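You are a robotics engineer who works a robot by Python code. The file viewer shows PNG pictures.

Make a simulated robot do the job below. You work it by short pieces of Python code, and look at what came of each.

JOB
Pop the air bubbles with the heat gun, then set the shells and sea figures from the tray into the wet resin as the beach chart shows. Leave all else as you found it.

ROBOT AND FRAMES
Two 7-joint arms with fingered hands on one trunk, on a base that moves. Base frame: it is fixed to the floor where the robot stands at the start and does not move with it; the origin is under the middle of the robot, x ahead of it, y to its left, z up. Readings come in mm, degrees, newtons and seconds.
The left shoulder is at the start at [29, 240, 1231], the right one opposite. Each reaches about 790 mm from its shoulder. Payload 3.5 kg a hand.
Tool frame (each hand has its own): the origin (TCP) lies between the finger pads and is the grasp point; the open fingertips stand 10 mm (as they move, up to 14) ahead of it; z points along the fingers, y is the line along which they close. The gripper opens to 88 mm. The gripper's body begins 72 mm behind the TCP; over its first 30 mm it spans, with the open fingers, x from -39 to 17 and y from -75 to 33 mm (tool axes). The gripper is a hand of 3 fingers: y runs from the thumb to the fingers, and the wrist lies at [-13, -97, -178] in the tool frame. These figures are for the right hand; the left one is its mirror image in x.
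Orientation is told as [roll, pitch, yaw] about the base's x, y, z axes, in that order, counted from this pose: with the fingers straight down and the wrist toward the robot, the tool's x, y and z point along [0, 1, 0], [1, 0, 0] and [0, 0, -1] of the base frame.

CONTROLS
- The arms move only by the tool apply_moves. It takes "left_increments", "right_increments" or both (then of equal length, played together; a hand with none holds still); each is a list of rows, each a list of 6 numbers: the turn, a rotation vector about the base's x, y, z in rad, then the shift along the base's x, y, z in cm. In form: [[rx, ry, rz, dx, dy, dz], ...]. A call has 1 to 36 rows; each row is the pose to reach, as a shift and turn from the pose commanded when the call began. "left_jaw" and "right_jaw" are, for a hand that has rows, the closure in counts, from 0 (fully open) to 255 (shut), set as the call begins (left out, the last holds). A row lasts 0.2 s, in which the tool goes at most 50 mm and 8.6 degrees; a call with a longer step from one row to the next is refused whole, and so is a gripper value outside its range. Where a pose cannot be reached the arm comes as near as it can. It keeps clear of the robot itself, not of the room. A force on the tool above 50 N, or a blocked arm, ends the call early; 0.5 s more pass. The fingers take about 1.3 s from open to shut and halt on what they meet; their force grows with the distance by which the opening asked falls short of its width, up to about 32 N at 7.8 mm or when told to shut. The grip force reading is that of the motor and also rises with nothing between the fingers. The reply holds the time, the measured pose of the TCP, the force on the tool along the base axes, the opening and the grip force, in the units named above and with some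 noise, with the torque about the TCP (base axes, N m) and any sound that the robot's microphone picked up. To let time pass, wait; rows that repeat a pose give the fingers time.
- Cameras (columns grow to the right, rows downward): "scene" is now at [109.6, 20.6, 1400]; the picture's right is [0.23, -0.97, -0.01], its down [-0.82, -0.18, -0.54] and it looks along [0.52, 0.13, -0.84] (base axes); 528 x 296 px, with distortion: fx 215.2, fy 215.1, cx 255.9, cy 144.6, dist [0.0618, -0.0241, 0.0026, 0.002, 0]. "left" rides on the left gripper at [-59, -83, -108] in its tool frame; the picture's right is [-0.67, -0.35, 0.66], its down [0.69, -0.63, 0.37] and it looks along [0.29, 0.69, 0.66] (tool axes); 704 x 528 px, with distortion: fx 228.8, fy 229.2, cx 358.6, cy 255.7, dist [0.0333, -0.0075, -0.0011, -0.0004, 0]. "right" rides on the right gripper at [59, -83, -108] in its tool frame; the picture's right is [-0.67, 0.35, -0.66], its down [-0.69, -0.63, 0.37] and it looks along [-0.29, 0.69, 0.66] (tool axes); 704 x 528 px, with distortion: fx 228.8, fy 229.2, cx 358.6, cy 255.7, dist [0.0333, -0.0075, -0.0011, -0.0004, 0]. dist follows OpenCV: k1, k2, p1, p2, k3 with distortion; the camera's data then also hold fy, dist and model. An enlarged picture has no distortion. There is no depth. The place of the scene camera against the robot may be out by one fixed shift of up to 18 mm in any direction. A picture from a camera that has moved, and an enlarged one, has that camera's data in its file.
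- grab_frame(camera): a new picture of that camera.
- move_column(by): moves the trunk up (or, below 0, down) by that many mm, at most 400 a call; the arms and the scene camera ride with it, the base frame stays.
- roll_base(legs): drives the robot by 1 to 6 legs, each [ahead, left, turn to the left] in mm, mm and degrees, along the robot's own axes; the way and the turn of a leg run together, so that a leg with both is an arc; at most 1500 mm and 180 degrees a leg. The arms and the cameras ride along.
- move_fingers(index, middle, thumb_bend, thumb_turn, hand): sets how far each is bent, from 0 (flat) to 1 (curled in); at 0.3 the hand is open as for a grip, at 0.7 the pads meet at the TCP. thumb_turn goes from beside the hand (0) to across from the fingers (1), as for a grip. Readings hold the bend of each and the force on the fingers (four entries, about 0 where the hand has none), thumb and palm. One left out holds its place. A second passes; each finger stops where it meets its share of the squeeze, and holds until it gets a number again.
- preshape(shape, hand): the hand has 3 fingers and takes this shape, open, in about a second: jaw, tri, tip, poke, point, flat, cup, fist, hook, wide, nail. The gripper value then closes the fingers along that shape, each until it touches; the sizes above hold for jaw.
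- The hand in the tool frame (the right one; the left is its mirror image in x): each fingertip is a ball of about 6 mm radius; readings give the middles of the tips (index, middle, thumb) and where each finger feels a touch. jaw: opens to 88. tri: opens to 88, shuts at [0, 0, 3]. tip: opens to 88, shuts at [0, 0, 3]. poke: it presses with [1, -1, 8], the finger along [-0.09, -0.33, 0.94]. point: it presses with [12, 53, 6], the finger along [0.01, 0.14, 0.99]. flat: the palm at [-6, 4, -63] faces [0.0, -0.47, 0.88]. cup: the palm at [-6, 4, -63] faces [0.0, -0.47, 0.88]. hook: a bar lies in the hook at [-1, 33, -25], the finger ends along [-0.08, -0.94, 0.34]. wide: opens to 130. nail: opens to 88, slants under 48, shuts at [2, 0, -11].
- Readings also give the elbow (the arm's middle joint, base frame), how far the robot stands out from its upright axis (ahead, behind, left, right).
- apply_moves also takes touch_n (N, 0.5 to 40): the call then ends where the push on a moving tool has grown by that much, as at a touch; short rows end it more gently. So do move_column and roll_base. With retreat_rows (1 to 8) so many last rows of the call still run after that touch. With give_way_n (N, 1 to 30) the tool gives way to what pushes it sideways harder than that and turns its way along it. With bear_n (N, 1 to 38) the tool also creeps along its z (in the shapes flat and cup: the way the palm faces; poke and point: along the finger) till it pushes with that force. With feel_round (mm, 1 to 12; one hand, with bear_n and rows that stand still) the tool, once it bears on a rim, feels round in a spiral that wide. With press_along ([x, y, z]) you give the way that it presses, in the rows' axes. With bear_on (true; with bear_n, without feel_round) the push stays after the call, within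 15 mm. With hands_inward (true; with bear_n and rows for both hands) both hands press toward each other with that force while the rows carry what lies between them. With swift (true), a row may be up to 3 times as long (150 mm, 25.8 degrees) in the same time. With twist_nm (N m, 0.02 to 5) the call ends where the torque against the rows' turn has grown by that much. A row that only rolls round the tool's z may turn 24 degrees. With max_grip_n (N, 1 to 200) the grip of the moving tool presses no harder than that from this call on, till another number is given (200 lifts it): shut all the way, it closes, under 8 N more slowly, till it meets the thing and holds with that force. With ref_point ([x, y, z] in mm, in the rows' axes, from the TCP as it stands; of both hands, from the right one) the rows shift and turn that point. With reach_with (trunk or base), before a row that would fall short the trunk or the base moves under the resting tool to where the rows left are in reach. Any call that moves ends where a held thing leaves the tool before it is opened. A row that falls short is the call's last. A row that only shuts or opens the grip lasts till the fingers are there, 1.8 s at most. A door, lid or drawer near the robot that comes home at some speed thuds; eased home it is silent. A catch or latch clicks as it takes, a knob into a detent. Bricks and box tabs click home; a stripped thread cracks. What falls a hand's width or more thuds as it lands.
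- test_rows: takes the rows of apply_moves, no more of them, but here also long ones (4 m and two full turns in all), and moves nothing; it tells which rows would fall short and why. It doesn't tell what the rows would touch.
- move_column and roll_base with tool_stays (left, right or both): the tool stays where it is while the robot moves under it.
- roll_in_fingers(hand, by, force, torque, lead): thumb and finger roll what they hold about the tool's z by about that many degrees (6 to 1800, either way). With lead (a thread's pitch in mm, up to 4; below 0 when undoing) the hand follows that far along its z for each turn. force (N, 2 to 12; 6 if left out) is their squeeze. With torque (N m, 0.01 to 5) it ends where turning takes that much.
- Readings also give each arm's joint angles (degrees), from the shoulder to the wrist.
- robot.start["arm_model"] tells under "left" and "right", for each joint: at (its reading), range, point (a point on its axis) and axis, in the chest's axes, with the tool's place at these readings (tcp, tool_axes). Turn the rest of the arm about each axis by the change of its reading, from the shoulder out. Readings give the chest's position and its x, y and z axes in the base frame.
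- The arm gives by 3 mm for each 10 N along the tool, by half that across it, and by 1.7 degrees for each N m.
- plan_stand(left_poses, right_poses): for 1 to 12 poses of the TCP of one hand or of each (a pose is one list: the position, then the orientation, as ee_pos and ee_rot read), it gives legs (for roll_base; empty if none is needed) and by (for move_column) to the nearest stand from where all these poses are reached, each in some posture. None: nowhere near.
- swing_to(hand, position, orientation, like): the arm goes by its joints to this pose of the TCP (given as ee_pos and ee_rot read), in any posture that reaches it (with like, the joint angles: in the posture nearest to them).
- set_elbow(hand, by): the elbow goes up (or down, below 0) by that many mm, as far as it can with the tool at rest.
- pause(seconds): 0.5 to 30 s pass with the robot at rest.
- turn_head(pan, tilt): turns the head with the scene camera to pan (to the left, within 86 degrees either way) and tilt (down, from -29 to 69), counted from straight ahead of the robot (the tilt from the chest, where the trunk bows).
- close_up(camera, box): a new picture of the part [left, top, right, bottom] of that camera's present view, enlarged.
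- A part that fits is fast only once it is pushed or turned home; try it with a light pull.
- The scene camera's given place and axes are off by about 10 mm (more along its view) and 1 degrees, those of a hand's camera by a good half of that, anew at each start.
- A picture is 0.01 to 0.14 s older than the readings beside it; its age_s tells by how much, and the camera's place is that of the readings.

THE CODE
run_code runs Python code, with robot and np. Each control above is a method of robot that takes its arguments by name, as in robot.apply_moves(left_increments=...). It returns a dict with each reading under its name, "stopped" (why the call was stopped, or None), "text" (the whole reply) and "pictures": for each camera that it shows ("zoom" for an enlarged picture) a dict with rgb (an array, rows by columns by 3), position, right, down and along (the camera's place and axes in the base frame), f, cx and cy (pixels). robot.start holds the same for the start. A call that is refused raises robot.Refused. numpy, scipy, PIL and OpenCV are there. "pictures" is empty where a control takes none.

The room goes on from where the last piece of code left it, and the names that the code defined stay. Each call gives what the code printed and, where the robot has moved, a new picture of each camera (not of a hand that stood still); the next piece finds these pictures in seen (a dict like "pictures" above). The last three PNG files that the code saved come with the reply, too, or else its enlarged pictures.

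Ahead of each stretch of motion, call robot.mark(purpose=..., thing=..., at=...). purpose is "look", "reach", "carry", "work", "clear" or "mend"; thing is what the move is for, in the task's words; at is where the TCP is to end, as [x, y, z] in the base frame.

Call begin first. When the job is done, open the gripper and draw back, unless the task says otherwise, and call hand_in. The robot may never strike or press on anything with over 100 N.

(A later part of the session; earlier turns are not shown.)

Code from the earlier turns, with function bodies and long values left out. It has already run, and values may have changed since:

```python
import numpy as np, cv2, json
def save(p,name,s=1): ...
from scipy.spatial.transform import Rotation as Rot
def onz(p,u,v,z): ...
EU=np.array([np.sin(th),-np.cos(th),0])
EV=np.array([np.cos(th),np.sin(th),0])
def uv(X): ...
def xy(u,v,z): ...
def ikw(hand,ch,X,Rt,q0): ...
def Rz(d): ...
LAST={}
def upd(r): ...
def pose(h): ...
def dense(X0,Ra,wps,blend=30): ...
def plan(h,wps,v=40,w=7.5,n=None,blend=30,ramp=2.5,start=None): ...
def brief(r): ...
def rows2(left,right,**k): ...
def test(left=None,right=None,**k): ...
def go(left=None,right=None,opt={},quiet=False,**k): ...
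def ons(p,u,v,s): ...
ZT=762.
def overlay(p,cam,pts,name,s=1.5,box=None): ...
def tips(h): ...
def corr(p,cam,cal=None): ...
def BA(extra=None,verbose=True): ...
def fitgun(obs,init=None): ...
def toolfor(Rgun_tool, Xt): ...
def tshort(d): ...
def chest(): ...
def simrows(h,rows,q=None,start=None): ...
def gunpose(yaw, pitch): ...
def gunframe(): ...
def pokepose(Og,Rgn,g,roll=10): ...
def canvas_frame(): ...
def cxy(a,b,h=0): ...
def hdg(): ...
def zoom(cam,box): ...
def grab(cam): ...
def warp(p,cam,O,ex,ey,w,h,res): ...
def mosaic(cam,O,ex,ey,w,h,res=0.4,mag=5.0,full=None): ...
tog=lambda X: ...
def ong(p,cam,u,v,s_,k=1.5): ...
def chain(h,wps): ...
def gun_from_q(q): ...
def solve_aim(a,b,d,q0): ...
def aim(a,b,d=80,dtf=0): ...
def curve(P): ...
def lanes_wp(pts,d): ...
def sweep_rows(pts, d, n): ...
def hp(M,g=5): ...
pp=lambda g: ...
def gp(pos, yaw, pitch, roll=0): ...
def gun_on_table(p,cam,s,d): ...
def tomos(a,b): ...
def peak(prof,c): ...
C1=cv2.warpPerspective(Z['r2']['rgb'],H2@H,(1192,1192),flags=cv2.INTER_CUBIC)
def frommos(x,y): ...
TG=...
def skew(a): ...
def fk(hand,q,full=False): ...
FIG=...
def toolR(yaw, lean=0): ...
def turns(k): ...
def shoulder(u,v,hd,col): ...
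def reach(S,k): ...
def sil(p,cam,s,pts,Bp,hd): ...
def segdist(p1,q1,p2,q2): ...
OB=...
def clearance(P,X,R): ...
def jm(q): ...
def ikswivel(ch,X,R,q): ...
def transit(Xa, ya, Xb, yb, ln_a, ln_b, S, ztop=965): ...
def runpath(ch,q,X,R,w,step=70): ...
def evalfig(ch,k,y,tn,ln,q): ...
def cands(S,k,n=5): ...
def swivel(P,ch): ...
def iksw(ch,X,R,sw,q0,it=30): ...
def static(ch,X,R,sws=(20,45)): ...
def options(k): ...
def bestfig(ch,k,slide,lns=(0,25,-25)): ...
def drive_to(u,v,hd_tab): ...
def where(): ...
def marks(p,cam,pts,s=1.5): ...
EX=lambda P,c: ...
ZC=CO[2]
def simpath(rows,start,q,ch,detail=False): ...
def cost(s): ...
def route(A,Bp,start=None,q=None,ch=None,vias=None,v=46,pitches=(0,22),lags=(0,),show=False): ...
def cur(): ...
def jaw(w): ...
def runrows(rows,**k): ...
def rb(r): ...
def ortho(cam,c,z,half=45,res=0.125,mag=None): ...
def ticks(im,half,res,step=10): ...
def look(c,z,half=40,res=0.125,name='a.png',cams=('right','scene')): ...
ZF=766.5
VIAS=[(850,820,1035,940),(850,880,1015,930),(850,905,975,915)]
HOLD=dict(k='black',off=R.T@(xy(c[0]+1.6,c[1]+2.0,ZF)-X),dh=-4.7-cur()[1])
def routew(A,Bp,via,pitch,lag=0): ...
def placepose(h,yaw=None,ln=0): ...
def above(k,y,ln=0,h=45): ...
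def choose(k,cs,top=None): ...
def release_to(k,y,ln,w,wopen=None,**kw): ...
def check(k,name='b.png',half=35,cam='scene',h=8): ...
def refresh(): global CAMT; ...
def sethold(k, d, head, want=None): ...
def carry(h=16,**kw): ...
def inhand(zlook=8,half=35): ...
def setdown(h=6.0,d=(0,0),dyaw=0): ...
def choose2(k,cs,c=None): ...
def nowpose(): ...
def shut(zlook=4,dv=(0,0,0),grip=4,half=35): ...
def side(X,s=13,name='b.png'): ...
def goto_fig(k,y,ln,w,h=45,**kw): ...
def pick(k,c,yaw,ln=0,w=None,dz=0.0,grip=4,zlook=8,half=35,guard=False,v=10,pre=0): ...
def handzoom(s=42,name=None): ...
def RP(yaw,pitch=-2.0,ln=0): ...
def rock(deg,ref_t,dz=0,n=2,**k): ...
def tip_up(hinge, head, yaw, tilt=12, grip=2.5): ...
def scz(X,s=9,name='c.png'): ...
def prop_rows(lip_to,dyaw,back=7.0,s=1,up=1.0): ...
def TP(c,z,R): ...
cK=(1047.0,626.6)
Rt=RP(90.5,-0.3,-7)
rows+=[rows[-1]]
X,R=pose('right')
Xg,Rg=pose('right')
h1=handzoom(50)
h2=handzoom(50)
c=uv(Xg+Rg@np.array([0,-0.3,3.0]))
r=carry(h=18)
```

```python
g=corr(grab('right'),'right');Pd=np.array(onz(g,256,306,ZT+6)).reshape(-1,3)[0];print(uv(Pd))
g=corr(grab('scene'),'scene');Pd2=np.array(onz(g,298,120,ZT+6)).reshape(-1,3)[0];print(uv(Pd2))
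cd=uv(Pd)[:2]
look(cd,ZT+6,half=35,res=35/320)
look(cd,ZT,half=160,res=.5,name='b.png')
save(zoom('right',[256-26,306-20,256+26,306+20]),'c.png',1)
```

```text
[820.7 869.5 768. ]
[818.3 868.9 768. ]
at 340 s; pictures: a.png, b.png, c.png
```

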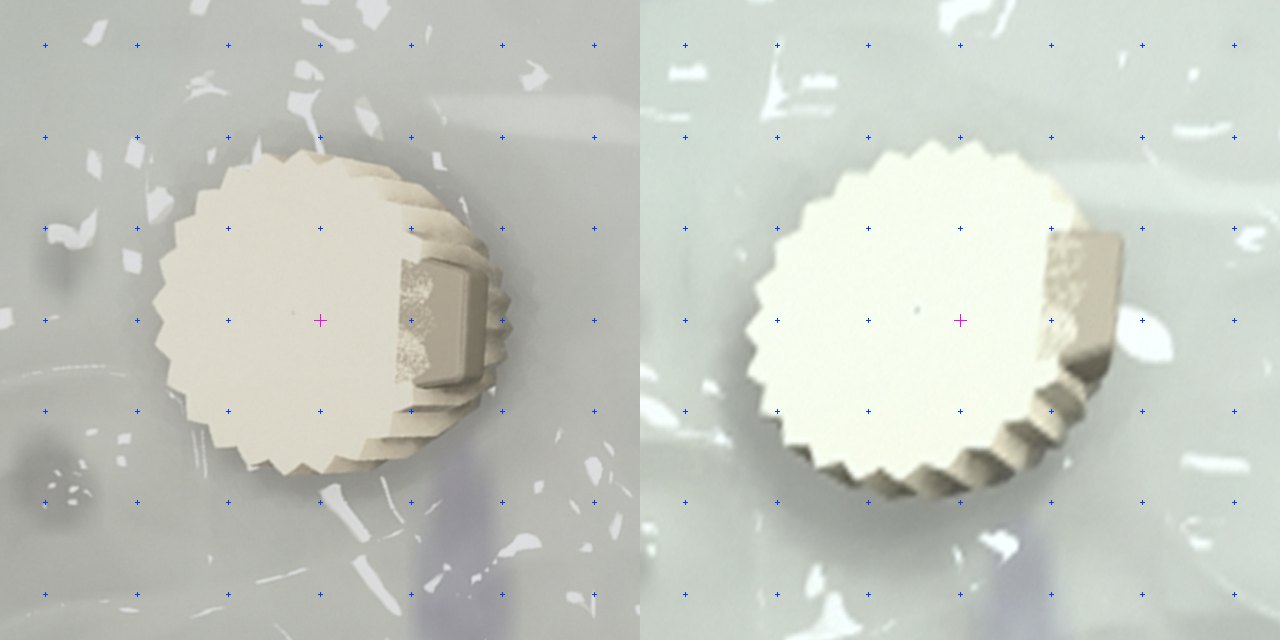

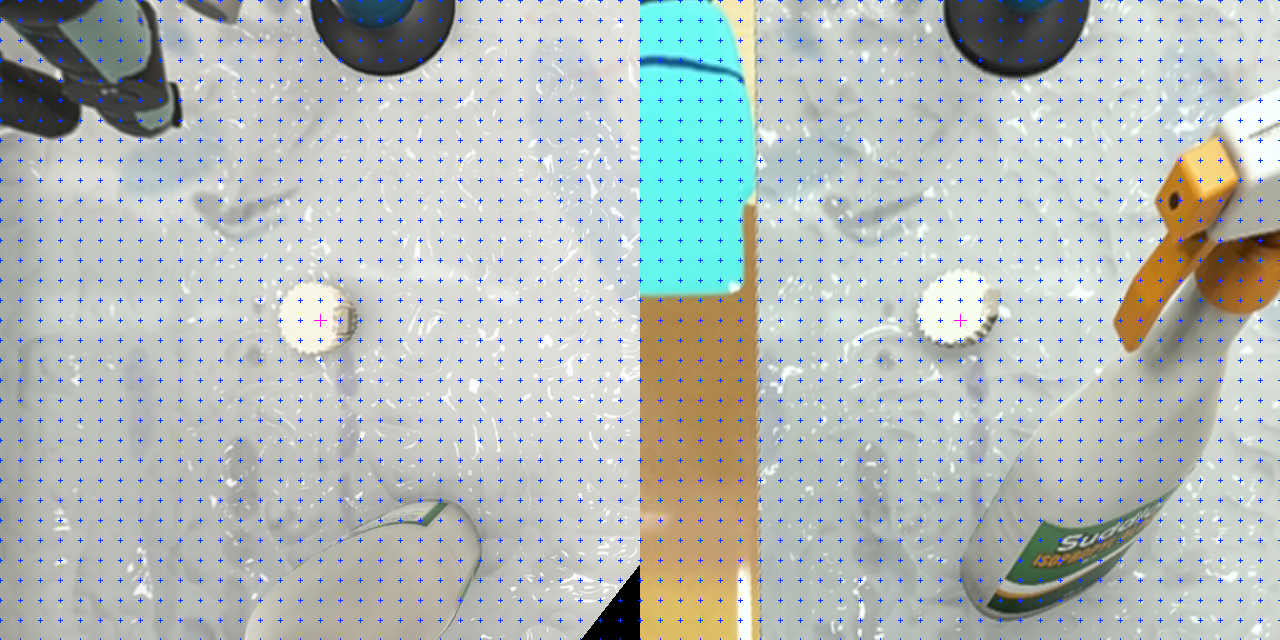

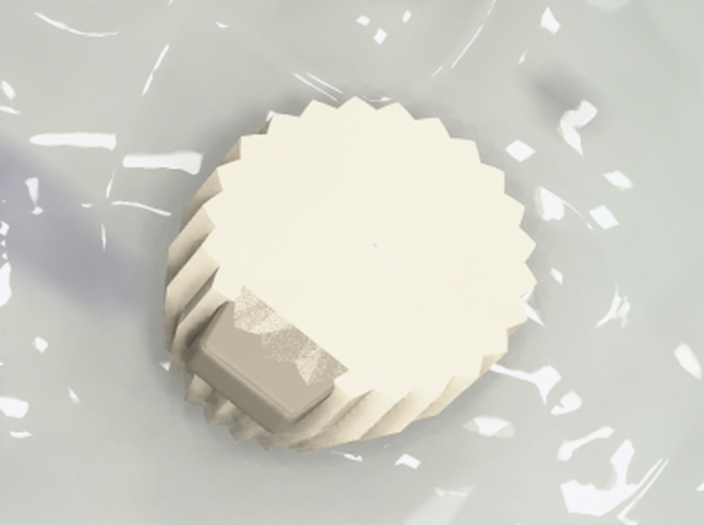

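```python
def fling(rows,start,q,ch,dt=0.2,upto=None,trace=False):
    X,R=start;S=np.zeros(3);q=np.array(q,float);q,_,_=ikw('right',ch,X,R,q);tr=[]
    for rw in rows[:upto]:
        x=X+np.array(rw[3:])*10;r_=Rot.from_rotvec(rw[:3]).as_matrix()@R
        qn,e,P=ikw('right',ch,x,r_,q);m=(q+qn)/2
        p0=fk('right',q)[0];p1,Rm=fk('right',m);p2=fk('right',qn)[0]
        a=(p0+p2-2*p1)/(dt/2)**2
        S+=-Rm.T@a*dt;q=qn;tr.append(S.copy())
    return (S/1000,np.array(tr)/1000) if trace else S/1000
ch=chest()
cases={'turtle':((1093,873.6,776.8),-35.3,0,(412,797,896),-20.3,0,[20,38,30,64,29,-72,45],(850,880,1015,930),0,-.6,None),
'grey':((1088.4,802.5,778.3),1,8,(587,698,897),62.9,8,[2,37,34,81,54,-72,4],(850,820,1035,940),12,-.6,None),
'dollar':((1046.2,736.4,762.1),0,0,(433,639,884),31.6,0,[-7,27,37,95,59,-75,8],(850,820,1035,940),12,0,17),
'boat':((1079,680.5,776.8),-99.6,-15,(394,881,895),0,-15,[-10,31,21,107,36,-119,148],(850,880,1015,930),0,-.6,None),
'white':((1047.8,626.5,782),90.5,-7,(547,635,894),88.4,-1,[-13,53,24,77,133,-118,-57],(850,905,975,915),0,-.6,12)}
for k,(a,ya,la,b,yb,lb,q,via,pt,lag,upto) in cases.items():
    st=(xy(*a),toolR(ya,la));w=routew((st[0],ya,la),(xy(*b),yb,lb),via,pt,lag)
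    for v in(46,23):
        rows=plan('right',w,v=v,w=8.2*v/46,blend=50,start=st)
        S,tr=fling(rows,st,q,ch,trace=True);print(k,v,len(rows),'total',S.round(2),'max z',tr[:,2].max().round(2),'at drop',tr[upto-1].round(2) if upto and v==46 else '')
```

```text
turtle 46 22 total [0.3 0.2 0.2] max z 0.19 at drop 
turtle 23 41 total [0.2 0.1 0.1] max z 0.1 at drop 
grey 46 19 total [-0.2  0.3  0.1] max z 0.11 at drop 
grey 23 36 total [-0.1  0.1  0.1] max z 0.06 at drop 
dollar 46 22 total [-0.   0.4  0.2] max z 0.18 at drop [-0.   0.3  0.1]
dollar 23 42 total [-0.   0.2  0.1] max z 0.09 at drop 
boat 46 23 total [0.2 0.2 0.4] max z 0.36 at drop 
boat 23 44 total [0.1 0.1 0.2] max z 0.18 at drop 
white 46 22 total [-0.4 -0.   0.4] max z 0.37 at drop [-0.2 -0.1  0.3]
white 23 41 total [-0.2 -0.   0.2] max z 0.2 at drop
at 340 s; pictures: none, as the robot has not moved
```

```python
ch=chest();q0=np.array(LAST['right_joint angles']);f=lambda s:{x:(float(v) if x=='err' else v) for x,v in s.items() if x!='q'}
def chain(wsets,start=None,q=None,v=20,w=8,ch=None):
    st=start or pose('right');q=np.array(LAST['right_joint angles']) if q is None else q
    for n,ws in wsets:
        rows=plan('right',ws,v=v,w=w,start=st,blend=20);s=simpath(rows,st,q,ch or chest());print('  ',n,f(s),s['q'].round());q=s['q'];st=ws[-1]
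    return st,q
for yaw,ln in((88,0),(88,8),(88,15),(80,5),(95,10)):
    print(yaw,ln)
    chain([('down',[TP((822,870),ZT+40,RP(yaw,0,ln)),TP((822,870),ZT+7,RP(yaw,0,ln))]),
           ('out',[TP((822,870),ZT+20,RP(yaw,0,ln)),TP((900,865),ZT+22,RP(yaw-10,0,ln)),TP((975,845),ZT+24,RP(30,0,-10)),TP((985,835),ZT+20,RP(0,0,-60))]),
           ('roll',[TP((1015,835),ZT+20,RP(0,0,-60))])])
```

```text
88 0
   down {'err': 0.3, 'cl': (-18, 'fore', 'sprayhead'), 'jm': (29, 4), 'dq': 3, 'sw': 49, 'j6': 94, 'n': 13} [ 42.  43. -10.  41. 110. -94. -61.]
   out {'err': 0.3, 'cl': (-16, 'fore', 'sprayhead'), 'jm': (11, 4), 'dq': 7, 'sw': 49, 'j6': 67, 'n': 20} [ 22.  49.  16.  23. 141. -85. -13.]
   roll {'err': 15.0, 'cl': (1000000000,), 'jm': (3, 4), 'dq': 6, 'sw': -132, 'j6': 88, 'n': 4} [ 22.  51.  14.  20. 145. -88. -13.]
88 8
   down {'err': 0.3, 'cl': (-14, 'fore', 'sprayhead'), 'jm': (32, 5), 'dq': 4, 'sw': 48, 'j6': 87, 'n': 13} [ 33.  44.  -6.  54. 105. -87. -62.]
   out {'err': 0.3, 'cl': (-13, 'fore', 'sprayhead'), 'jm': (11, 4), 'dq': 7, 'sw': 46, 'j6': 69, 'n': 20} [ 22.  49.  19.  23. 138. -86. -12.]
   roll {'err': 14.7, 'cl': (1000000000,), 'jm': (3, 4), 'dq': 6, 'sw': -142, 'j6': 88, 'n': 4} [ 22.  50.  25.  20. 135. -90. -12.]
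88 15
   down {'err': 0.1, 'cl': (-14, 'cam', 'spray'), 'jm': (33, 5), 'dq': 5, 'sw': 47, 'j6': 81, 'n': 13} [ 28.  43.  -3.  63. 100. -81. -65.]
   out {'err': 0.3, 'cl': (-14, 'cam', 'spray'), 'jm': (11, 4), 'dq': 7, 'sw': 43, 'j6': 71, 'n': 20} [ 22.  48.  21.  23. 135. -87. -12.]
   roll {'err': 14.3, 'cl': (1000000000,), 'jm': (3, 4), 'dq': 6, 'sw': -151, 'j6': 89, 'n': 4} [ 23.  48.  33.  20. 127. -92. -11.]
80 5
   down {'err': 0.3, 'cl': (-19, 'cam', 'spray'), 'jm': (32, 5), 'dq': 4, 'sw': 50, 'j6': 83, 'n': 13} [ 33.  44.  -7.  56. 103. -83. -54.]
   out {'err': 0.3, 'cl': (-18, 'cam', 'spray'), 'jm': (11, 4), 'dq': 6, 'sw': 46, 'j6': 69, 'n': 19} [ 22.  49.  19.  23. 138. -86. -13.]
   roll {'err': 14.8, 'cl': (1000000000,), 'jm': (3, 4), 'dq': 6, 'sw': -141, 'j6': 88, 'n': 4} [ 22.  50.  23.  20. 136. -90. -12.]
95 10
   down {'err': 0.3, 'cl': (-14, 'fore', 'sprayhead'), 'jm': (32, 5), 'dq': 4, 'sw': 47, 'j6': 91, 'n': 13} [ 35.  43.  -5.  52. 107. -91. -70.]
   out {'err': 0.3, 'cl': (-13, 'fore', 'sprayhead'), 'jm': (11, 4), 'dq': 7, 'sw': 46, 'j6': 69, 'n': 21} [ 22.  49.  19.  23. 138. -86. -12.]
   roll {'err': 14.7, 'cl': (1000000000,), 'jm': (3, 4), 'dq': 6, 'sw': -142, 'j6': 88, 'n': 4} [ 22.  50.  25.  20. 135. -90. -12.]
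at 340 s; pictures: none, as the robot has not moved
```

```python
def chest_at(u,v,hd,dz=0):
    x,y,h=LAST['robot x, y, heading'];c,A=chest();Q=Rz(hd+13.1-h);return Q@(c-[x,y,0])+xy(u,v,0)+[0,0,dz],Q@A
def carried(u,v,hd,dz=0):
    x,y,h=LAST['robot x, y, heading'];X,R=pose('right');Q=Rz(hd+13.1-h);return Q@(X-[x,y,0])+xy(u,v,0)+[0,0,dz],Q@R
print(uv(np.r_[LAST['robot x, y, heading'][:2],0]),[ (n,uv(a).round().tolist(),uv(b).round().tolist(),r_) for n,a,b,r_ in OB])
for (u,v,hd) in((760,225,20),(820,225,20),(880,225,20),(820,225,30),(820,232,10)):
  ch=chest_at(u,v,hd);st=carried(u,v,hd);print((u,v,hd),'hand at',uv(st[0]).round())
  for yaw,ln in((88,0),(88,-6)):
    chain([('down',[TP((822,870),ZT+150,RP(yaw,0,ln)),TP((822,870),ZT+7,RP(yaw,0,ln))])],start=st,ch=ch)
  s1=TP((822,870),ZT+7,RP(88,0,-3));q1=ikw('right',ch,*s1,np.array([45,45,-15,60,110,-94,-50.]))[0]
  chain([('out',[TP((822,870),ZT+20,RP(88,0,-3)),TP((900,865),ZT+22,RP(78,0,-3)),TP((975,845),ZT+24,RP(30,0,-20)),TP((985,835),ZT+20,RP(0,0,-60))]),
           ('roll',[TP((1015,835),ZT+20,RP(0,0,-60))]),('prop',[TP((1050,820),ZF+7,RP(0,0,0)),TP((1080,760),ZF+12,RP(0,18,0))]),('across',[TP((1080,765),ZF+7,RP(85,0,-5))])],start=s1,q=q1,ch=ch)
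```

```text
[617.6 224.6   0. ] [('sprayhead', [820.0, 731.0, 966.0], [870.0, 756.0, 964.0], 21), ('spray', [853.0, 748.0, 770.0], [853.0, 748.0, 880.0], 46), ('sprayneck', [853.0, 748.0, 880.0], [853.0, 748.0, 950.0], 22), ('torch', [850.0, 1025.0, 770.0], [850.0, 1025.0, 880.0], 24), ('torchhead', [834.0, 965.0, 889.0], [856.0, 1045.0, 890.0], 20), ('cup', [858.0, 592.0, 770.0], [858.0, 592.0, 835.0], 52), ('cupT', [697.0, 522.0, 770.0], [697.0, 522.0, 835.0], 52), ('blue', [1180.0, 1108.0, 770.0], [1180.0, 1108.0, 835.0], 52), ('gold', [1300.0, 1015.0, 770.0], [1300.0, 1015.0, 835.0], 52), ('towel', [1325.0, 728.0, 770.0], [1325.0, 728.0, 960.0], 75), ('box', [1200.0, 545.0, 790.0], [1380.0, 545.0, 790.0], 72), ('chart', [250.0, 1150.0, 1000.0], [750.0, 1150.0, 1000.0], 50)]
(760, 225, 20) hand at [999. 894. 977.]
   down {'err': 0.1, 'cl': (4, 'cam', 'spray'), 'jm': (32, 5), 'dq': 4, 'sw': 44, 'j6': 85, 'n': 19} [ 48.  32. -17.  46. 100. -85. -50.]
   down {'err': 0.3, 'cl': (10, 'fore', 'sprayhead'), 'jm': (20, 4), 'dq': 5, 'sw': 44, 'j6': 89, 'n': 19} [ 54.  31. -18.  32. 105. -89. -53.]
   out {'err': 0.1, 'cl': (10, 'cam', 'spray'), 'jm': (29, 4), 'dq': 7, 'sw': 50, 'j6': 55, 'n': 19} [  9.  39.   8.  66. 123. -55.   1.]
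   roll {'err': 0.3, 'cl': (1000000000,), 'jm': (37, 5), 'dq': 2, 'sw': 51, 'j6': 55, 'n': 4} [  9.  41.  10.  61. 127. -60.  -1.]
   prop {'err': 0.1, 'cl': (1000000000,), 'jm': (40, 5), 'dq': 13, 'sw': 83, 'j6': 41, 'n': 13} [  5.  68. -14.  96.  75. -74.  57.]
   across {'err': 0.2, 'cl': (20, 'fore', 'towel'), 'jm': (36, 5), 'dq': 13, 'sw': 72, 'j6': 62, 'n': 13} [ 14.  60.  -8.  66. 128. -93. -57.]
(820, 225, 20) hand at [1059.  894.  977.]
   down {'err': 0.2, 'cl': (4, 'cam', 'spray'), 'jm': (29, 4), 'dq': 4, 'sw': 42, 'j6': 80, 'n': 22} [ 53.  27. -20.  41.  96. -80. -49.]
   down {'err': 0.3, 'cl': (15, 'cam', 'spray'), 'jm': (9, 4), 'dq': 6, 'sw': 42, 'j6': 84, 'n': 22} [ 62.  24. -21.  21. 102. -84. -55.]
   out {'err': 0.2, 'cl': (-2, 'fore', 'box'), 'jm': (23, 4), 'dq': 8, 'sw': 46, 'j6': 48, 'n': 19} [ 10.  35.   5.  73. 111. -48.   8.]
   roll {'err': 0.2, 'cl': (-3, 'fore', 'box'), 'jm': (48, 5), 'dq': 2, 'sw': 47, 'j6': 48, 'n': 4} [  9.  37.   7.  70. 116. -52.   5.]
   prop {'err': 0.1, 'cl': (0, 'fore', 'box'), 'jm': (44, 4), 'dq': 12, 'sw': 70, 'j6': 42, 'n': 13} [ 10.  58. -13. 100.  70. -86.  65.]
   across {'err': 0.2, 'cl': (8, 'fore', 'towel'), 'jm': (43, 5), 'dq': 12, 'sw': 67, 'j6': 69, 'n': 13} [ 15.  56.  -8.  74. 121. -90. -48.]
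(880, 225, 20) hand at [1119.  894.  977.]
   down {'err': 0.1, 'cl': (4, 'cam', 'spray'), 'jm': (15, 4), 'dq': 5, 'sw': 40, 'j6': 74, 'n': 25} [ 61.  19. -23.  27.  94. -74. -53.]
   down {'err': 11.3, 'cl': (15, 'cam', 'spray'), 'jm': (-7, 4), 'dq': 12, 'sw': 39, 'j6': 77, 'n': 25} [ 71.  15. -20.   5.  99. -77. -62.]
   out {'err': 74.9, 'cl': (-23, 'fore', 'top'), 'jm': (-7, 4), 'dq': 8, 'sw': -142, 'j6': 76, 'n': 19} [ 45.  31.  -2.   5. 147. -78. -26.]
   roll {'err': 70.0, 'cl': (-22, 'fore', 'top'), 'jm': (-7, 4), 'dq': 2, 'sw': -136, 'j6': 79, 'n': 4} [ 44.  33.  -5.   5. 151. -81. -25.]
   prop {'err': 136.1, 'cl': (-14, 'fore', 'top'), 'jm': (-7, 4), 'dq': 20, 'sw': -156, 'j6': 66, 'n': 13} [ 63.  31.   3.   5.  52. -90.  23.]
   across {'err': 133.0, 'cl': (32, 'fore', 'towel'), 'jm': (-7, 4), 'dq': 11, 'sw': -143, 'j6': 90, 'n': 13} [  55.   38.   -4.    5.  111. -113.  -68.]
(820, 225, 30) hand at [939. 925. 977.]
   down {'err': 0.1, 'cl': (4, 'cam', 'spray'), 'jm': (32, 5), 'dq': 5, 'sw': 48, 'j6': 81, 'n': 17} [ 37.  38. -14.  60.  98. -81. -41.]
   down {'err': 0.1, 'cl': (15, 'cam', 'spray'), 'jm': (32, 5), 'dq': 4, 'sw': 48, 'j6': 86, 'n': 17} [ 42.  38. -15.  51. 104. -86. -41.]
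   out {'err': 0.1, 'cl': (2, 'fore', 'box'), 'jm': (45, 4), 'dq': 7, 'sw': 54, 'j6': 45, 'n': 19} [ -4.  37.  14.  79. 117. -45.   5.]
   roll {'err': 0.2, 'cl': (1, 'fore', 'box'), 'jm': (42, 5), 'dq': 2, 'sw': 54, 'j6': 46, 'n': 4} [ -5.  38.  17.  75. 122. -50.   3.]
   prop {'err': 0.2, 'cl': (5, 'fore', 'box'), 'jm': (38, 4), 'dq': 15, 'sw': 82, 'j6': 35, 'n': 13} [-11.  65.  -0. 106.  70. -78.  67.]
   across {'err': 0.2, 'cl': (7, 'fore', 'towel'), 'jm': (38, 4), 'dq': 13, 'sw': 77, 'j6': 60, 'n': 13} [ -4.  61.   4.  80. 125. -84. -52.]
(820, 232, 10) hand at [1172.  849.  977.]
   down {'err': 11.6, 'cl': (4, 'cam', 'spray'), 'jm': (-7, 4), 'dq': 12, 'sw': 39, 'j6': 74, 'n': 27} [ 73.  10. -23.   5.  97. -74. -69.]
   down {'err': 24.5, 'cl': (12, 'fore', 'sprayhead'), 'jm': (-7, 4), 'dq': 9, 'sw': 17, 'j6': 80, 'n': 27} [ 73.  10.  -1.   5.  78. -80. -64.]
   out {'err': 53.1, 'cl': (-1, 'fore', 'top'), 'jm': (-7, 4), 'dq': 7, 'sw': -149, 'j6': 76, 'n': 19} [ 50.  28.   0.   5. 135. -77. -24.]
   roll {'err': 47.9, 'cl': (-1, 'fore', 'top'), 'jm': (-7, 4), 'dq': 2, 'sw': -143, 'j6': 77, 'n': 4} [ 49.  30.  -4.   5. 140. -79. -23.]
   prop {'err': 115.0, 'cl': (8, 'fore', 'top'), 'jm': (-7, 4), 'dq': 17, 'sw': -159, 'j6': 62, 'n': 13} [ 66.  27.   3.   5.  50. -86.  16.]
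   across {'err': 111.1, 'cl': (32, 'fore', 'towel'), 'jm': (-7, 4), 'dq': 11, 'sw': -149, 'j6': 86, 'n': 13} [  60.   34.   -2.    5.  103. -111.  -71.]
at 340 s; pictures: none, as the robot has not moved
```

```python
def clearance(P,X,R):
    T=lambda g:X+R@np.array(g,float)
    caps=[('upper',P[1],P[3],52),('fore',P[3],P[5],50),('wrist',P[5],T([-13,-55,-122]),46),('palm',T([-10,-45,-105]),T([-3,0,-75]),36),('fing',T([0,30,-65]),T([0,25,-8]),14),('thumb',T([0,-42,-65]),T([0,-25,-8]),14),('cam',T([60,-88,-114]),T([66,-100,-128]),30)]
    best=(1e9,)
    for n,a,b,r in caps:
        for m,c,d,r2 in OB:
            x=segdist(a,b,c,d)-r-r2
            if x<best[0]:best=(x,n,m)
        if n not in('fing','thumb','palm'):
            for t in (0,.5,1):
                p=a+(b-a)*t;w=uv(p);floor=ZC if(245-r*.7<w[0]<703+r*.7 and 600-r*.7<w[1]<1060+r*.7) else (ZT+12 if w[1]>447-r else -1e3)
                x=p[2]-r-floor
                if x<best[0]:best=(x,n,'top')
    return best
for (u,v,hd) in((740,225,20),(770,228,22),(780,225,27)):
    ch=chest_at(u,v,hd);st=carried(u,v,hd);print((u,v,hd),'hand at',uv(st[0]).round())
    yaw,ln=100,0
    s1,q1=chain([('down',[TP((830,875),ZT+150,RP(yaw,0,ln)),TP((822,870),ZT+7,RP(yaw,0,ln))]),('out',[TP((822,870),ZT+20,RP(yaw,0,ln)),TP((910,870),ZT+22,RP(90,0,-3)),TP((975,860),ZT+24,RP(45,0,-20)),TP((985,850),ZT+20,RP(8,0,-58))]),
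           ('roll',[TP((1015,850),ZT+20,RP(8,0,-58))]),('prop',[TP((1050,830),ZF+7,RP(0,0,0)),TP((1080,760),ZF+12,RP(0,18,0))]),('across',[TP((1080,765),ZF+7,RP(80,0,0))])],start=st,ch=ch)
    for vias in(VIAS,[(860,600,950,900),(860,630,1010,930)]):
        b=route((s1[0],80,0),(cxy(304,36,25),88,14),start=s1,q=q1,ch=ch,vias=vias,pitches=(0,12),lags=(0,),v=28);print('   carry',round(b[0]),f(b[2]),b[3:],fling(b[1],s1,q1,ch).round(2))
```

```text
(740, 225, 20) hand at [979. 894. 977.]
   down {'err': 0.3, 'cl': (2, 'fore', 'sprayhead'), 'jm': (20, 4), 'dq': 4, 'sw': 43, 'j6': 94, 'n': 18} [ 53.  32. -16.  32. 106. -94. -64.]
   out {'err': 0.3, 'cl': (5, 'fore', 'sprayhead'), 'jm': (22, 4), 'dq': 6, 'sw': 50, 'j6': 70, 'n': 20} [ 19.  43.   7.  49. 130. -70.  -5.]
   roll {'err': 0.1, 'cl': (17, 'wrist', 'top'), 'jm': (29, 4), 'dq': 3, 'sw': 49, 'j6': 71, 'n': 4} [ 21.  44.   9.  41. 134. -76.  -8.]
   prop {'err': 0.1, 'cl': (22, 'wrist', 'top'), 'jm': (33, 5), 'dq': 14, 'sw': 89, 'j6': 44, 'n': 13} [  4.  72. -15.  95.  77. -68.  54.]
   across {'err': 0.2, 'cl': (22, 'fore', 'towel'), 'jm': (38, 5), 'dq': 12, 'sw': 76, 'j6': 57, 'n': 13} [  8.  62.  -5.  70. 126. -83. -60.]
   carry 53 {'err': 0.2, 'cl': (22, 'fore', 'towel'), 'jm': (28, 5), 'dq': 5, 'sw': 57, 'j6': 81, 'n': 32} ((850, 905, 975, 915), 0, 0) [-0.1  0.   0.2]
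   carry 78 {'err': 0.2, 'cl': (22, 'fore', 'towel'), 'jm': (3, 4), 'dq': 24, 'sw': 65, 'j6': 35, 'n': 30} ((860, 630, 1010, 930), 12, 0) [-0.3 -0.1  0.1]
(770, 228, 22) hand at [986. 905. 977.]
   down {'err': 0.2, 'cl': (12, 'fore', 'sprayhead'), 'jm': (27, 4), 'dq': 4, 'sw': 43, 'j6': 93, 'n': 18} [ 51.  32. -16.  39. 105. -93. -60.]
   out {'err': 0.1, 'cl': (14, 'fore', 'sprayhead'), 'jm': (29, 4), 'dq': 6, 'sw': 50, 'j6': 65, 'n': 20} [ 14.  41.   8.  57. 127. -65.  -2.]
   roll {'err': 0.3, 'cl': (17, 'wrist', 'top'), 'jm': (34, 5), 'dq': 2, 'sw': 51, 'j6': 65, 'n': 4} [ 15.  43.  10.  52. 130. -70.  -4.]
   prop {'err': 0.1, 'cl': (21, 'fore', 'towel'), 'jm': (36, 5), 'dq': 14, 'sw': 85, 'j6': 44, 'n': 13} [  1.  69. -12.  99.  74. -73.  59.]
   across {'err': 0.2, 'cl': (18, 'fore', 'towel'), 'jm': (41, 5), 'dq': 12, 'sw': 77, 'j6': 57, 'n': 13} [  3.  62.  -3.  77. 123. -79. -57.]
   carry 59 {'err': 0.2, 'cl': (18, 'fore', 'towel'), 'jm': (30, 5), 'dq': 6, 'sw': 57, 'j6': 79, 'n': 32} ((850, 905, 975, 915), 0, 0) [-0.1  0.   0.2]
   carry 93 {'err': 4.6, 'cl': (18, 'fore', 'towel'), 'jm': (3, 4), 'dq': 30, 'sw': 33, 'j6': 40, 'n': 30} ((860, 630, 1010, 930), 12, 0) [-0.2 -0.3  0.1]
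(780, 225, 27) hand at [936. 918. 977.]
   down {'err': 0.1, 'cl': (17, 'wrist', 'torchhead'), 'jm': (32, 5), 'dq': 4, 'sw': 45, 'j6': 93, 'n': 16} [ 44.  37. -13.  47. 106. -93. -55.]
   out {'err': 0.3, 'cl': (17, 'wrist', 'top'), 'jm': (36, 5), 'dq': 6, 'sw': 53, 'j6': 63, 'n': 20} [  7.  42.  12.  62. 128. -63.  -2.]
   roll {'err': 0.3, 'cl': (17, 'wrist', 'top'), 'jm': (33, 5), 'dq': 2, 'sw': 54, 'j6': 64, 'n': 4} [  7.  44.  15.  56. 131. -68.  -4.]
   prop {'err': 0.2, 'cl': (20, 'fore', 'towel'), 'jm': (35, 5), 'dq': 15, 'sw': 89, 'j6': 41, 'n': 13} [ -9.  71.  -5. 101.  74. -70.  61.]
   across {'err': 0.2, 'cl': (16, 'fore', 'towel'), 'jm': (40, 5), 'dq': 13, 'sw': 80, 'j6': 53, 'n': 13} [ -6.  63.   3.  80. 124. -76. -57.]
   carry 61 {'err': 0.2, 'cl': (17, 'fore', 'towel'), 'jm': (28, 5), 'dq': 7, 'sw': 58, 'j6': 76, 'n': 32} ((850, 905, 975, 915), 0, 0) [-0.1 -0.   0.2]
   carry 642 {'err': 177.5, 'cl': (17, 'fore', 'towel'), 'jm': (3, 1), 'dq': 14, 'sw': 125, 'j6': 22, 'n': 30} ((860, 630, 1010, 930), 0, 0) [-0.4 -0.2 -0.1]
at 340 s; pictures: none, as the robot has not moved
```

```python
import time
print(FIG)
save(grab('scene'),'a.png',2)
im=mosaic('scene',xy(700,560,ZT),EU,EV,520,680,res=0.6);save(im,'b.png',1)
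save(C1,'c.png',1)
```

```text
{'t1': (1038.0, 1149.0, 92), 'ya': (1087.5, 1146.0, -90), 't2': (1041.0, 1075.0, 170), 'pink': (1040.5, 1015.0, -100), 'ostar': (1090.0, 986.5, 90), 'yb': (1036.0, 938.5, -101), 'purple': (1084.0, 929.0, 195), 'glass': (1032.5, 886.5, 90), 't3': (1094.3, 871.3, 104), 'black': (1036.0, 848.5, 5), 'rstar': (1036.0, 800.0, -88), 'grey': (1089.5, 800.0, 85), 'dollar': (1045.5, 736.0, 0), 'pfish': (1089.5, 731.0, -80), 'boat': (1077.5, 681.5, -102), 'white': (1038.2, 658.5, 81)}
at 340 s; pictures: a.png, b.png, c.png
```

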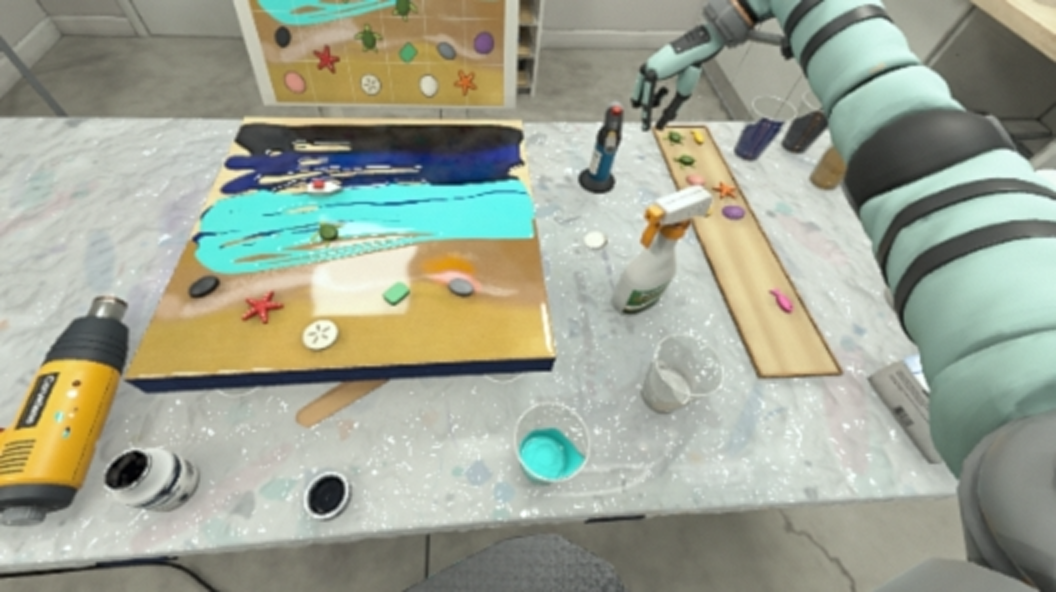

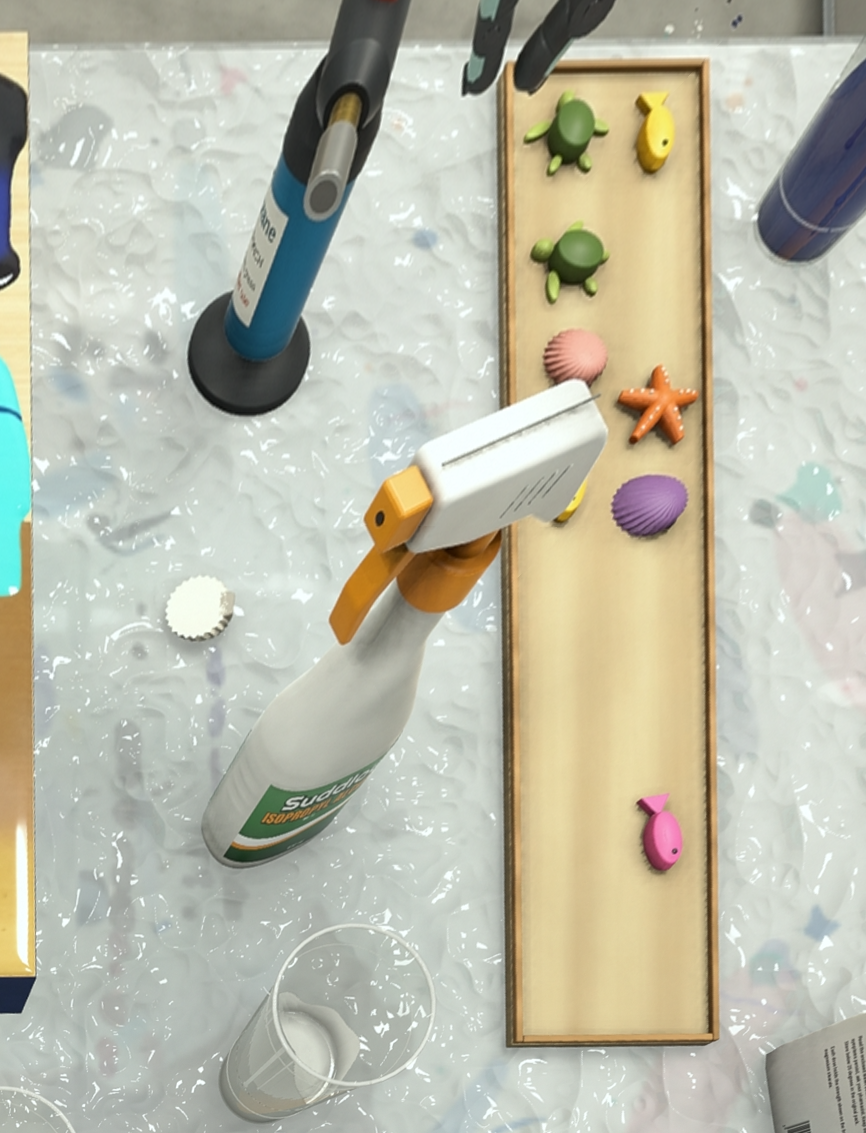

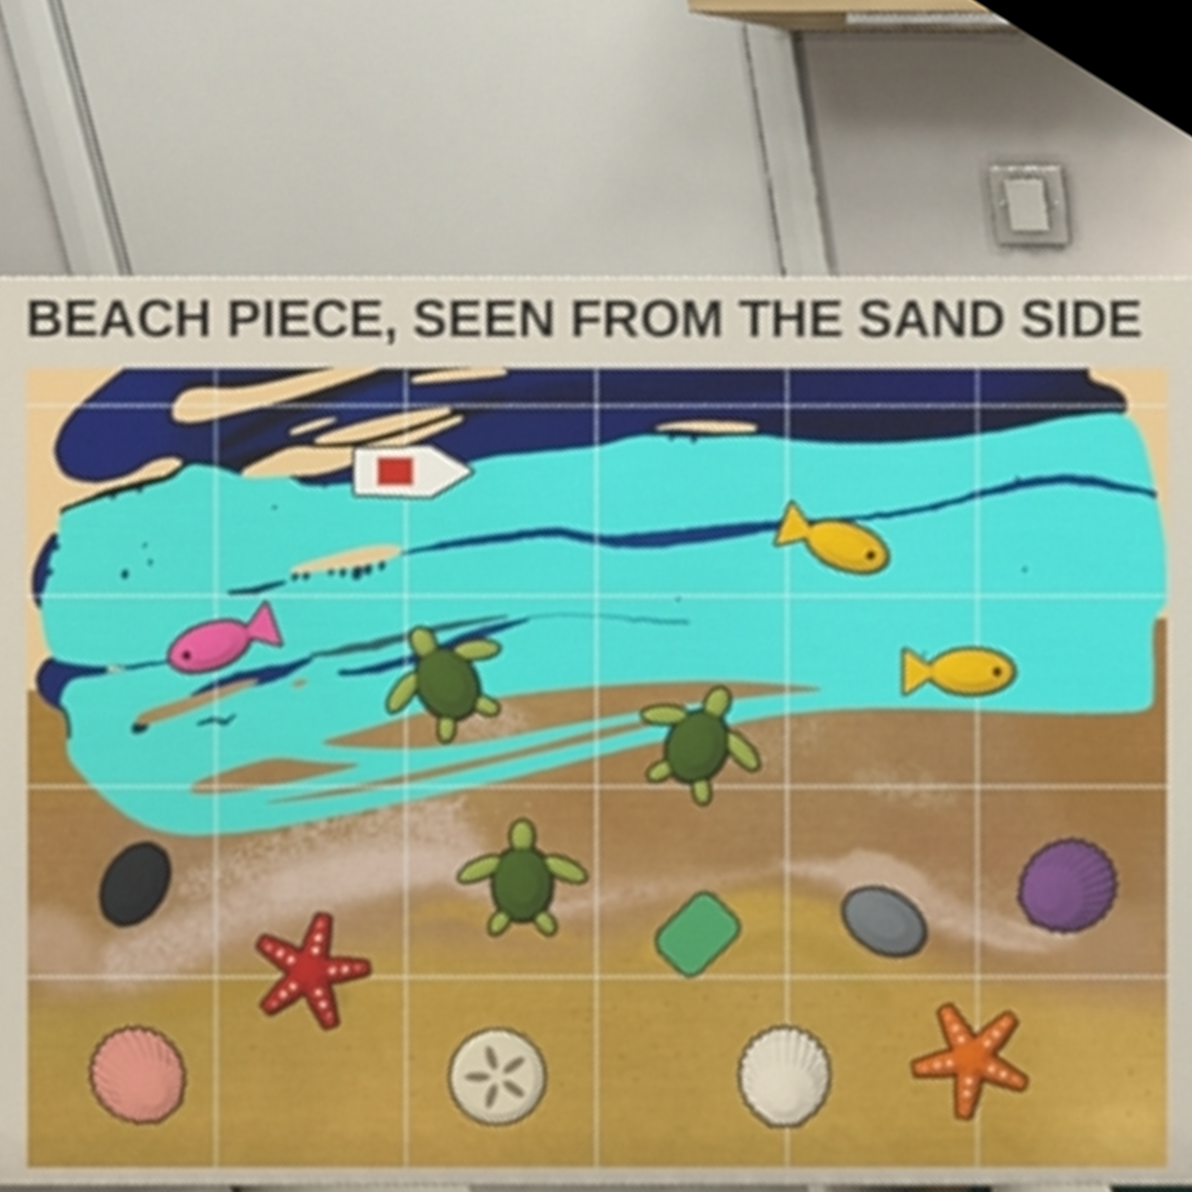

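```python
print(where(), uv(LAST['left_ee_pos']), LAST['stands out'])
robot.mark(purpose='mend',thing='white shell',at=[float(x) for x in xy(822,870,ZT+10)])
r=upd(robot.roll_base(legs=drive_to(780,225,27)));rb(r);print(where(), uv(LAST['left_ee_pos']))
look((821,870),ZT+10,half=40)
```

```text
(array([618., 225.]), 20.2) [ 40.9 302.5 860.3] [586.0, 265.0, 666.0, 608.0]
t 341.6 None tcp [939.9 916.5 977.3] yaw,lean [95.8 -3.5] F [0.3, -0.3, 0.1] w 0.0 g 2.6 q [57, 58, -13, 45, 133, -123, -33] ff [0.0, 0.0, 0.1, 0.0, 0.1, 0.0] tips [0.7, 2.7, 3.1] [-0.1, -6.4, 2.9]
(array([776., 231.]), 26.6) [196.8 235.1 859.2]
at 342 s; pictures: scene, right, left, a.png
```

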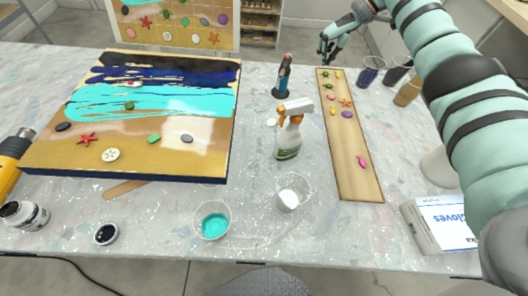

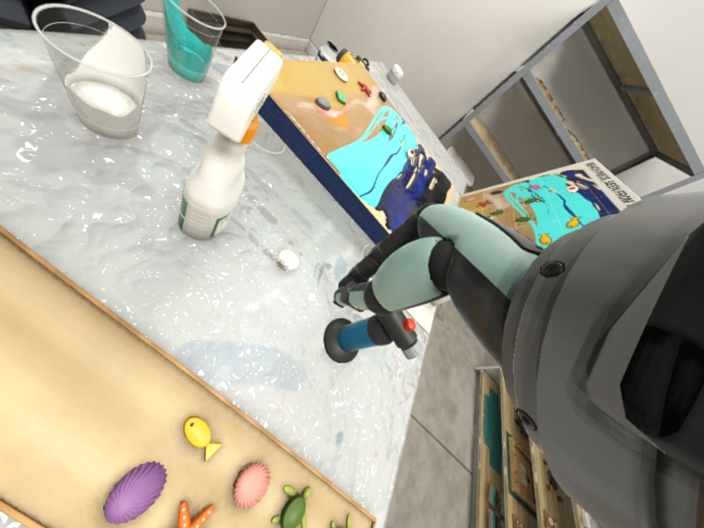

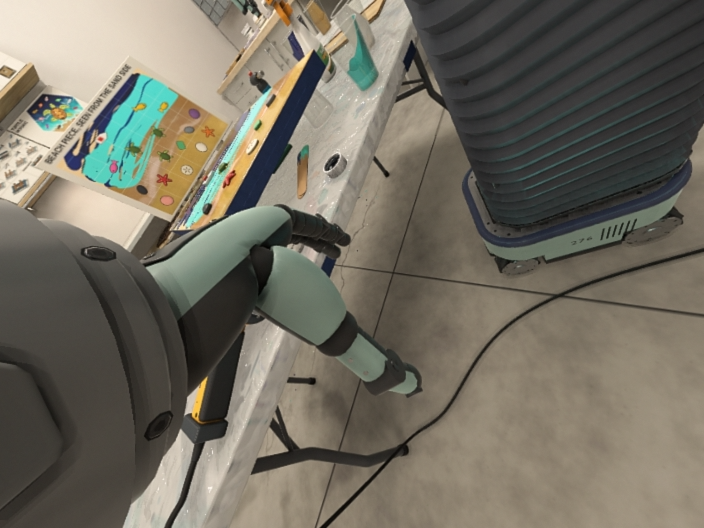

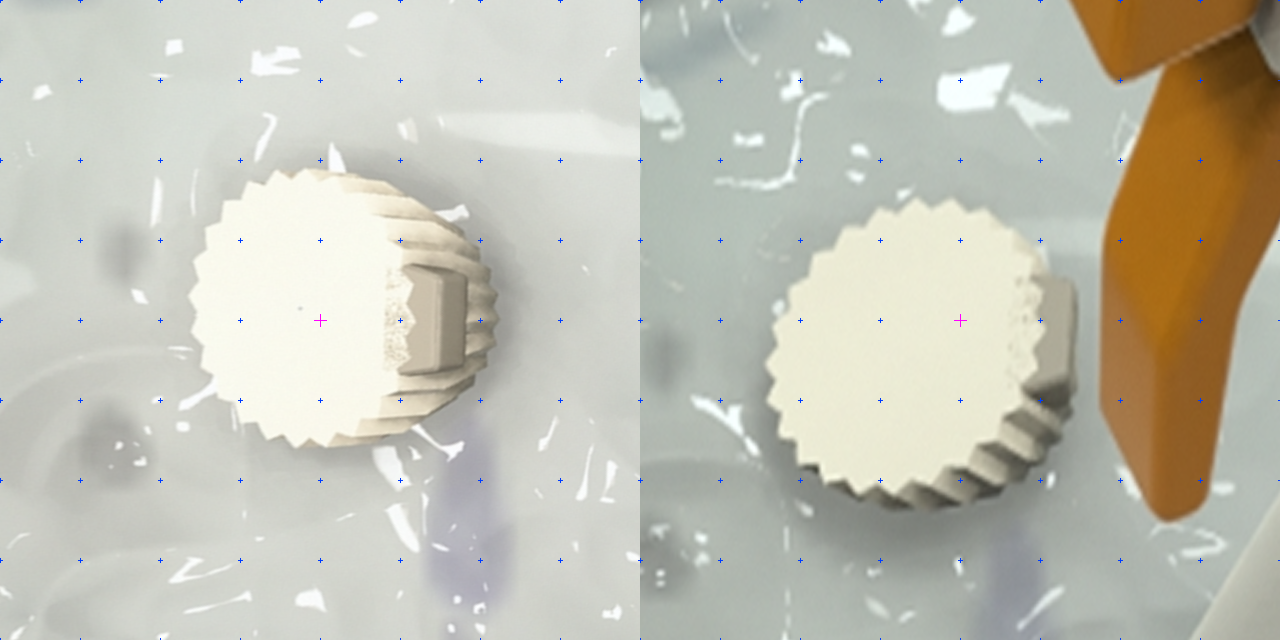

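```python
for yaw,ln in [(100,0),(95,0),(90,0),(100,15),(100,30),(90,20),(90,-15)]:
    Rk=RP(yaw,0,ln)
    print('yaw',yaw,'ln',ln)
    st,q=chain([('hover',[TP((890,895),ZT+150,Rk),TP((830,871),ZT+50,Rk),TP((822,870),ZT+30,Rk)]),('down',[TP((822,870),ZT+7,Rk)]),
      ('move',[TP((822,870),ZT+20,Rk),TP((910,870),ZT+24,RP(yaw-25,0,-10)),TP((975,860),ZT+24,RP(35,0,-35)),TP((985,850),ZT+20,RP(8,0,-58))]),('push',[TP((1015,850),ZT+22,RP(8,0,-58))])])
```

```text
yaw 100 ln 0
   hover {'err': 0.3, 'cl': (21, 'wrist', 'torchhead'), 'jm': (32, 5), 'dq': 3, 'sw': 46, 'j6': 95, 'n': 14} [ 43.  39. -14.  52. 107. -95. -51.]
   down {'err': 0.1, 'cl': (17, 'wrist', 'torchhead'), 'jm': (35, 4), 'dq': 3, 'sw': 45, 'j6': 92, 'n': 3} [ 44.  37. -14.  47. 106. -92. -56.]
   move {'err': 0.2, 'cl': (17, 'wrist', 'top'), 'jm': (36, 5), 'dq': 4, 'sw': 53, 'j6': 62, 'n': 17} [  7.  43.  12.  61. 128. -62.  -2.]
   push {'err': 0.3, 'cl': (18, 'wrist', 'top'), 'jm': (32, 5), 'dq': 2, 'sw': 54, 'j6': 63, 'n': 4} [  7.  44.  14.  56. 132. -67.  -4.]
yaw 95 ln 0
   hover {'err': 0.3, 'cl': (21, 'cam', 'spray'), 'jm': (32, 5), 'dq': 4, 'sw': 47, 'j6': 91, 'n': 14} [ 41.  39. -14.  56. 105. -91. -46.]
   down {'err': 0.1, 'cl': (17, 'cam', 'spray'), 'jm': (39, 4), 'dq': 3, 'sw': 46, 'j6': 89, 'n': 3} [ 42.  37. -13.  51. 104. -89. -51.]
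   move {'err': 0.2, 'cl': (17, 'wrist', 'top'), 'jm': (36, 5), 'dq': 4, 'sw': 53, 'j6': 63, 'n': 17} [  7.  42.  12.  61. 128. -63.  -2.]
   push {'err': 0.3, 'cl': (18, 'wrist', 'top'), 'jm': (32, 5), 'dq': 2, 'sw': 54, 'j6': 63, 'n': 4} [  7.  44.  14.  57. 132. -68.  -4.]
yaw 90 ln 0
   hover {'err': 0.3, 'cl': (13, 'cam', 'spray'), 'jm': (32, 5), 'dq': 5, 'sw': 48, 'j6': 87, 'n': 14} [ 39.  40. -14.  60. 103. -87. -42.]
   down {'err': 0.1, 'cl': (8, 'cam', 'spray'), 'jm': (43, 4), 'dq': 2, 'sw': 47, 'j6': 85, 'n': 3} [ 39.  38. -13.  55. 101. -85. -46.]
   move {'err': 0.2, 'cl': (9, 'cam', 'spray'), 'jm': (36, 5), 'dq': 4, 'sw': 53, 'j6': 63, 'n': 16} [  7.  42.  12.  61. 128. -63.  -2.]
   push {'err': 0.3, 'cl': (18, 'wrist', 'top'), 'jm': (33, 5), 'dq': 2, 'sw': 53, 'j6': 64, 'n': 4} [  7.  44.  14.  57. 131. -68.  -4.]
yaw 100 ln 15
   hover {'err': 0.3, 'cl': (11, 'cam', 'spray'), 'jm': (33, 5), 'dq': 7, 'sw': 44, 'j6': 83, 'n': 14} [ 32.  38.  -8.  70.  95. -83. -56.]
   down {'err': 0.1, 'cl': (11, 'cam', 'spray'), 'jm': (55, 4), 'dq': 2, 'sw': 43, 'j6': 80, 'n': 3} [ 32.  36.  -8.  67.  94. -80. -60.]
   move {'err': 0.3, 'cl': (11, 'cam', 'spray'), 'jm': (39, 5), 'dq': 5, 'sw': 49, 'j6': 65, 'n': 18} [  7.  41.  15.  61. 125. -65.  -0.]
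   push {'err': 0.3, 'cl': (18, 'wrist', 'top'), 'jm': (35, 5), 'dq': 2, 'sw': 50, 'j6': 65, 'n': 4} [  8.  42.  17.  57. 129. -70.  -2.]
yaw 100 ln 30
   hover {'err': 0.1, 'cl': (-1, 'wrist', 'spray'), 'jm': (33, 5), 'dq': 10, 'sw': 40, 'j6': 71, 'n': 14} [ 23.  35.  -3.  82.  83. -71. -66.]
   down {'err': 0.3, 'cl': (-5, 'wrist', 'spray'), 'jm': (56, 2), 'dq': 2, 'sw': 39, 'j6': 68, 'n': 3} [ 22.  33.  -3.  78.  83. -68. -70.]
   move {'err': 0.2, 'cl': (-4, 'wrist', 'spray'), 'jm': (42, 5), 'dq': 7, 'sw': 46, 'j6': 67, 'n': 19} [  8.  39.  18.  61. 122. -67.   1.]
   push {'err': 0.3, 'cl': (18, 'wrist', 'top'), 'jm': (38, 5), 'dq': 2, 'sw': 47, 'j6': 68, 'n': 4} [  8.  41.  20.  57. 126. -71.  -1.]
yaw 90 ln 20
   hover {'err': 0.3, 'cl': (-14, 'cam', 'spray'), 'jm': (33, 5), 'dq': 10, 'sw': 45, 'j6': 71, 'n': 14} [ 26.  39.  -8.  80.  83. -71. -47.]
   down {'err': 0.3, 'cl': (-14, 'cam', 'spray'), 'jm': (60, 2), 'dq': 2, 'sw': 44, 'j6': 69, 'n': 3} [ 26.  37.  -9.  77.  82. -69. -51.]
   move {'err': 0.2, 'cl': (-14, 'cam', 'spray'), 'jm': (40, 5), 'dq': 5, 'sw': 48, 'j6': 66, 'n': 17} [  8.  40.  16.  61. 124. -66.   0.]
   push {'err': 0.3, 'cl': (18, 'wrist', 'top'), 'jm': (36, 5), 'dq': 2, 'sw': 49, 'j6': 66, 'n': 4} [  8.  42.  18.  57. 128. -70.  -2.]
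yaw 90 ln -15
   hover {'err': 0.3, 'cl': (3, 'wrist', 'torchhead'), 'jm': (17, 4), 'dq': 4, 'sw': 48, 'j6': 100, 'n': 14} [  54.   37.  -19.   29.  116. -100.  -45.]
   down {'err': 1.2, 'cl': (0, 'wrist', 'torchhead'), 'jm': (-1, 4), 'dq': 9, 'sw': -135, 'j6': 96, 'n': 3} [ 61.  33. -20.  11. 114. -96. -57.]
   move {'err': 41.3, 'cl': (0, 'wrist', 'torchhead'), 'jm': (-7, 4), 'dq': 6, 'sw': -128, 'j6': 92, 'n': 16} [ 36.  45.   0.   5. 152. -92. -21.]
   push {'err': 39.2, 'cl': (13, 'fore', 'top'), 'jm': (-7, 4), 'dq': 2, 'sw': -121, 'j6': 92, 'n': 4} [ 34.  48.  -3.   5. 157. -93. -21.]
at 342 s; pictures: none, as the robot has not moved
```

```python
Rk=RP(98,0,0)
robot.mark(purpose='mend',thing='white shell',at=[float(x) for x in xy(822,870,ZT+10)])
r=go(right=[TP((890,893),ZT+140,Rk),TP((830,872),ZT+50,Rk),TP((822,870),ZT+28,Rk)],v=26,w=6,blend=30,opt=dict(right_jaw=jaw(46)),quiet=True);rb(r)
print([uv(t).round(1) for t in tips('right')])
look((821,870),ZT+10,half=40);handzoom(60,'b.png')
```

```text
t 344.6 None tcp [822.4 871.8 793. ] yaw,lean [98.1  0.1] F [0.3, -0.1, -0.2] w 44.7 g 0.1 q [42, 39, -14, 54, 107, -93, -49] ff [0.1, 0.0, 0.1, 0.0, 0.0, 0.0] tips [0.3, 28.8, 2.6] [-0.3, -30.9, 2.8]
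[array([793.9, 867.4, 790.4]), array([824.8, 879.2, 833.2]), array([852.9, 876.4, 790.2])]
at 345 s; pictures: scene, right, a.png, b.png
```

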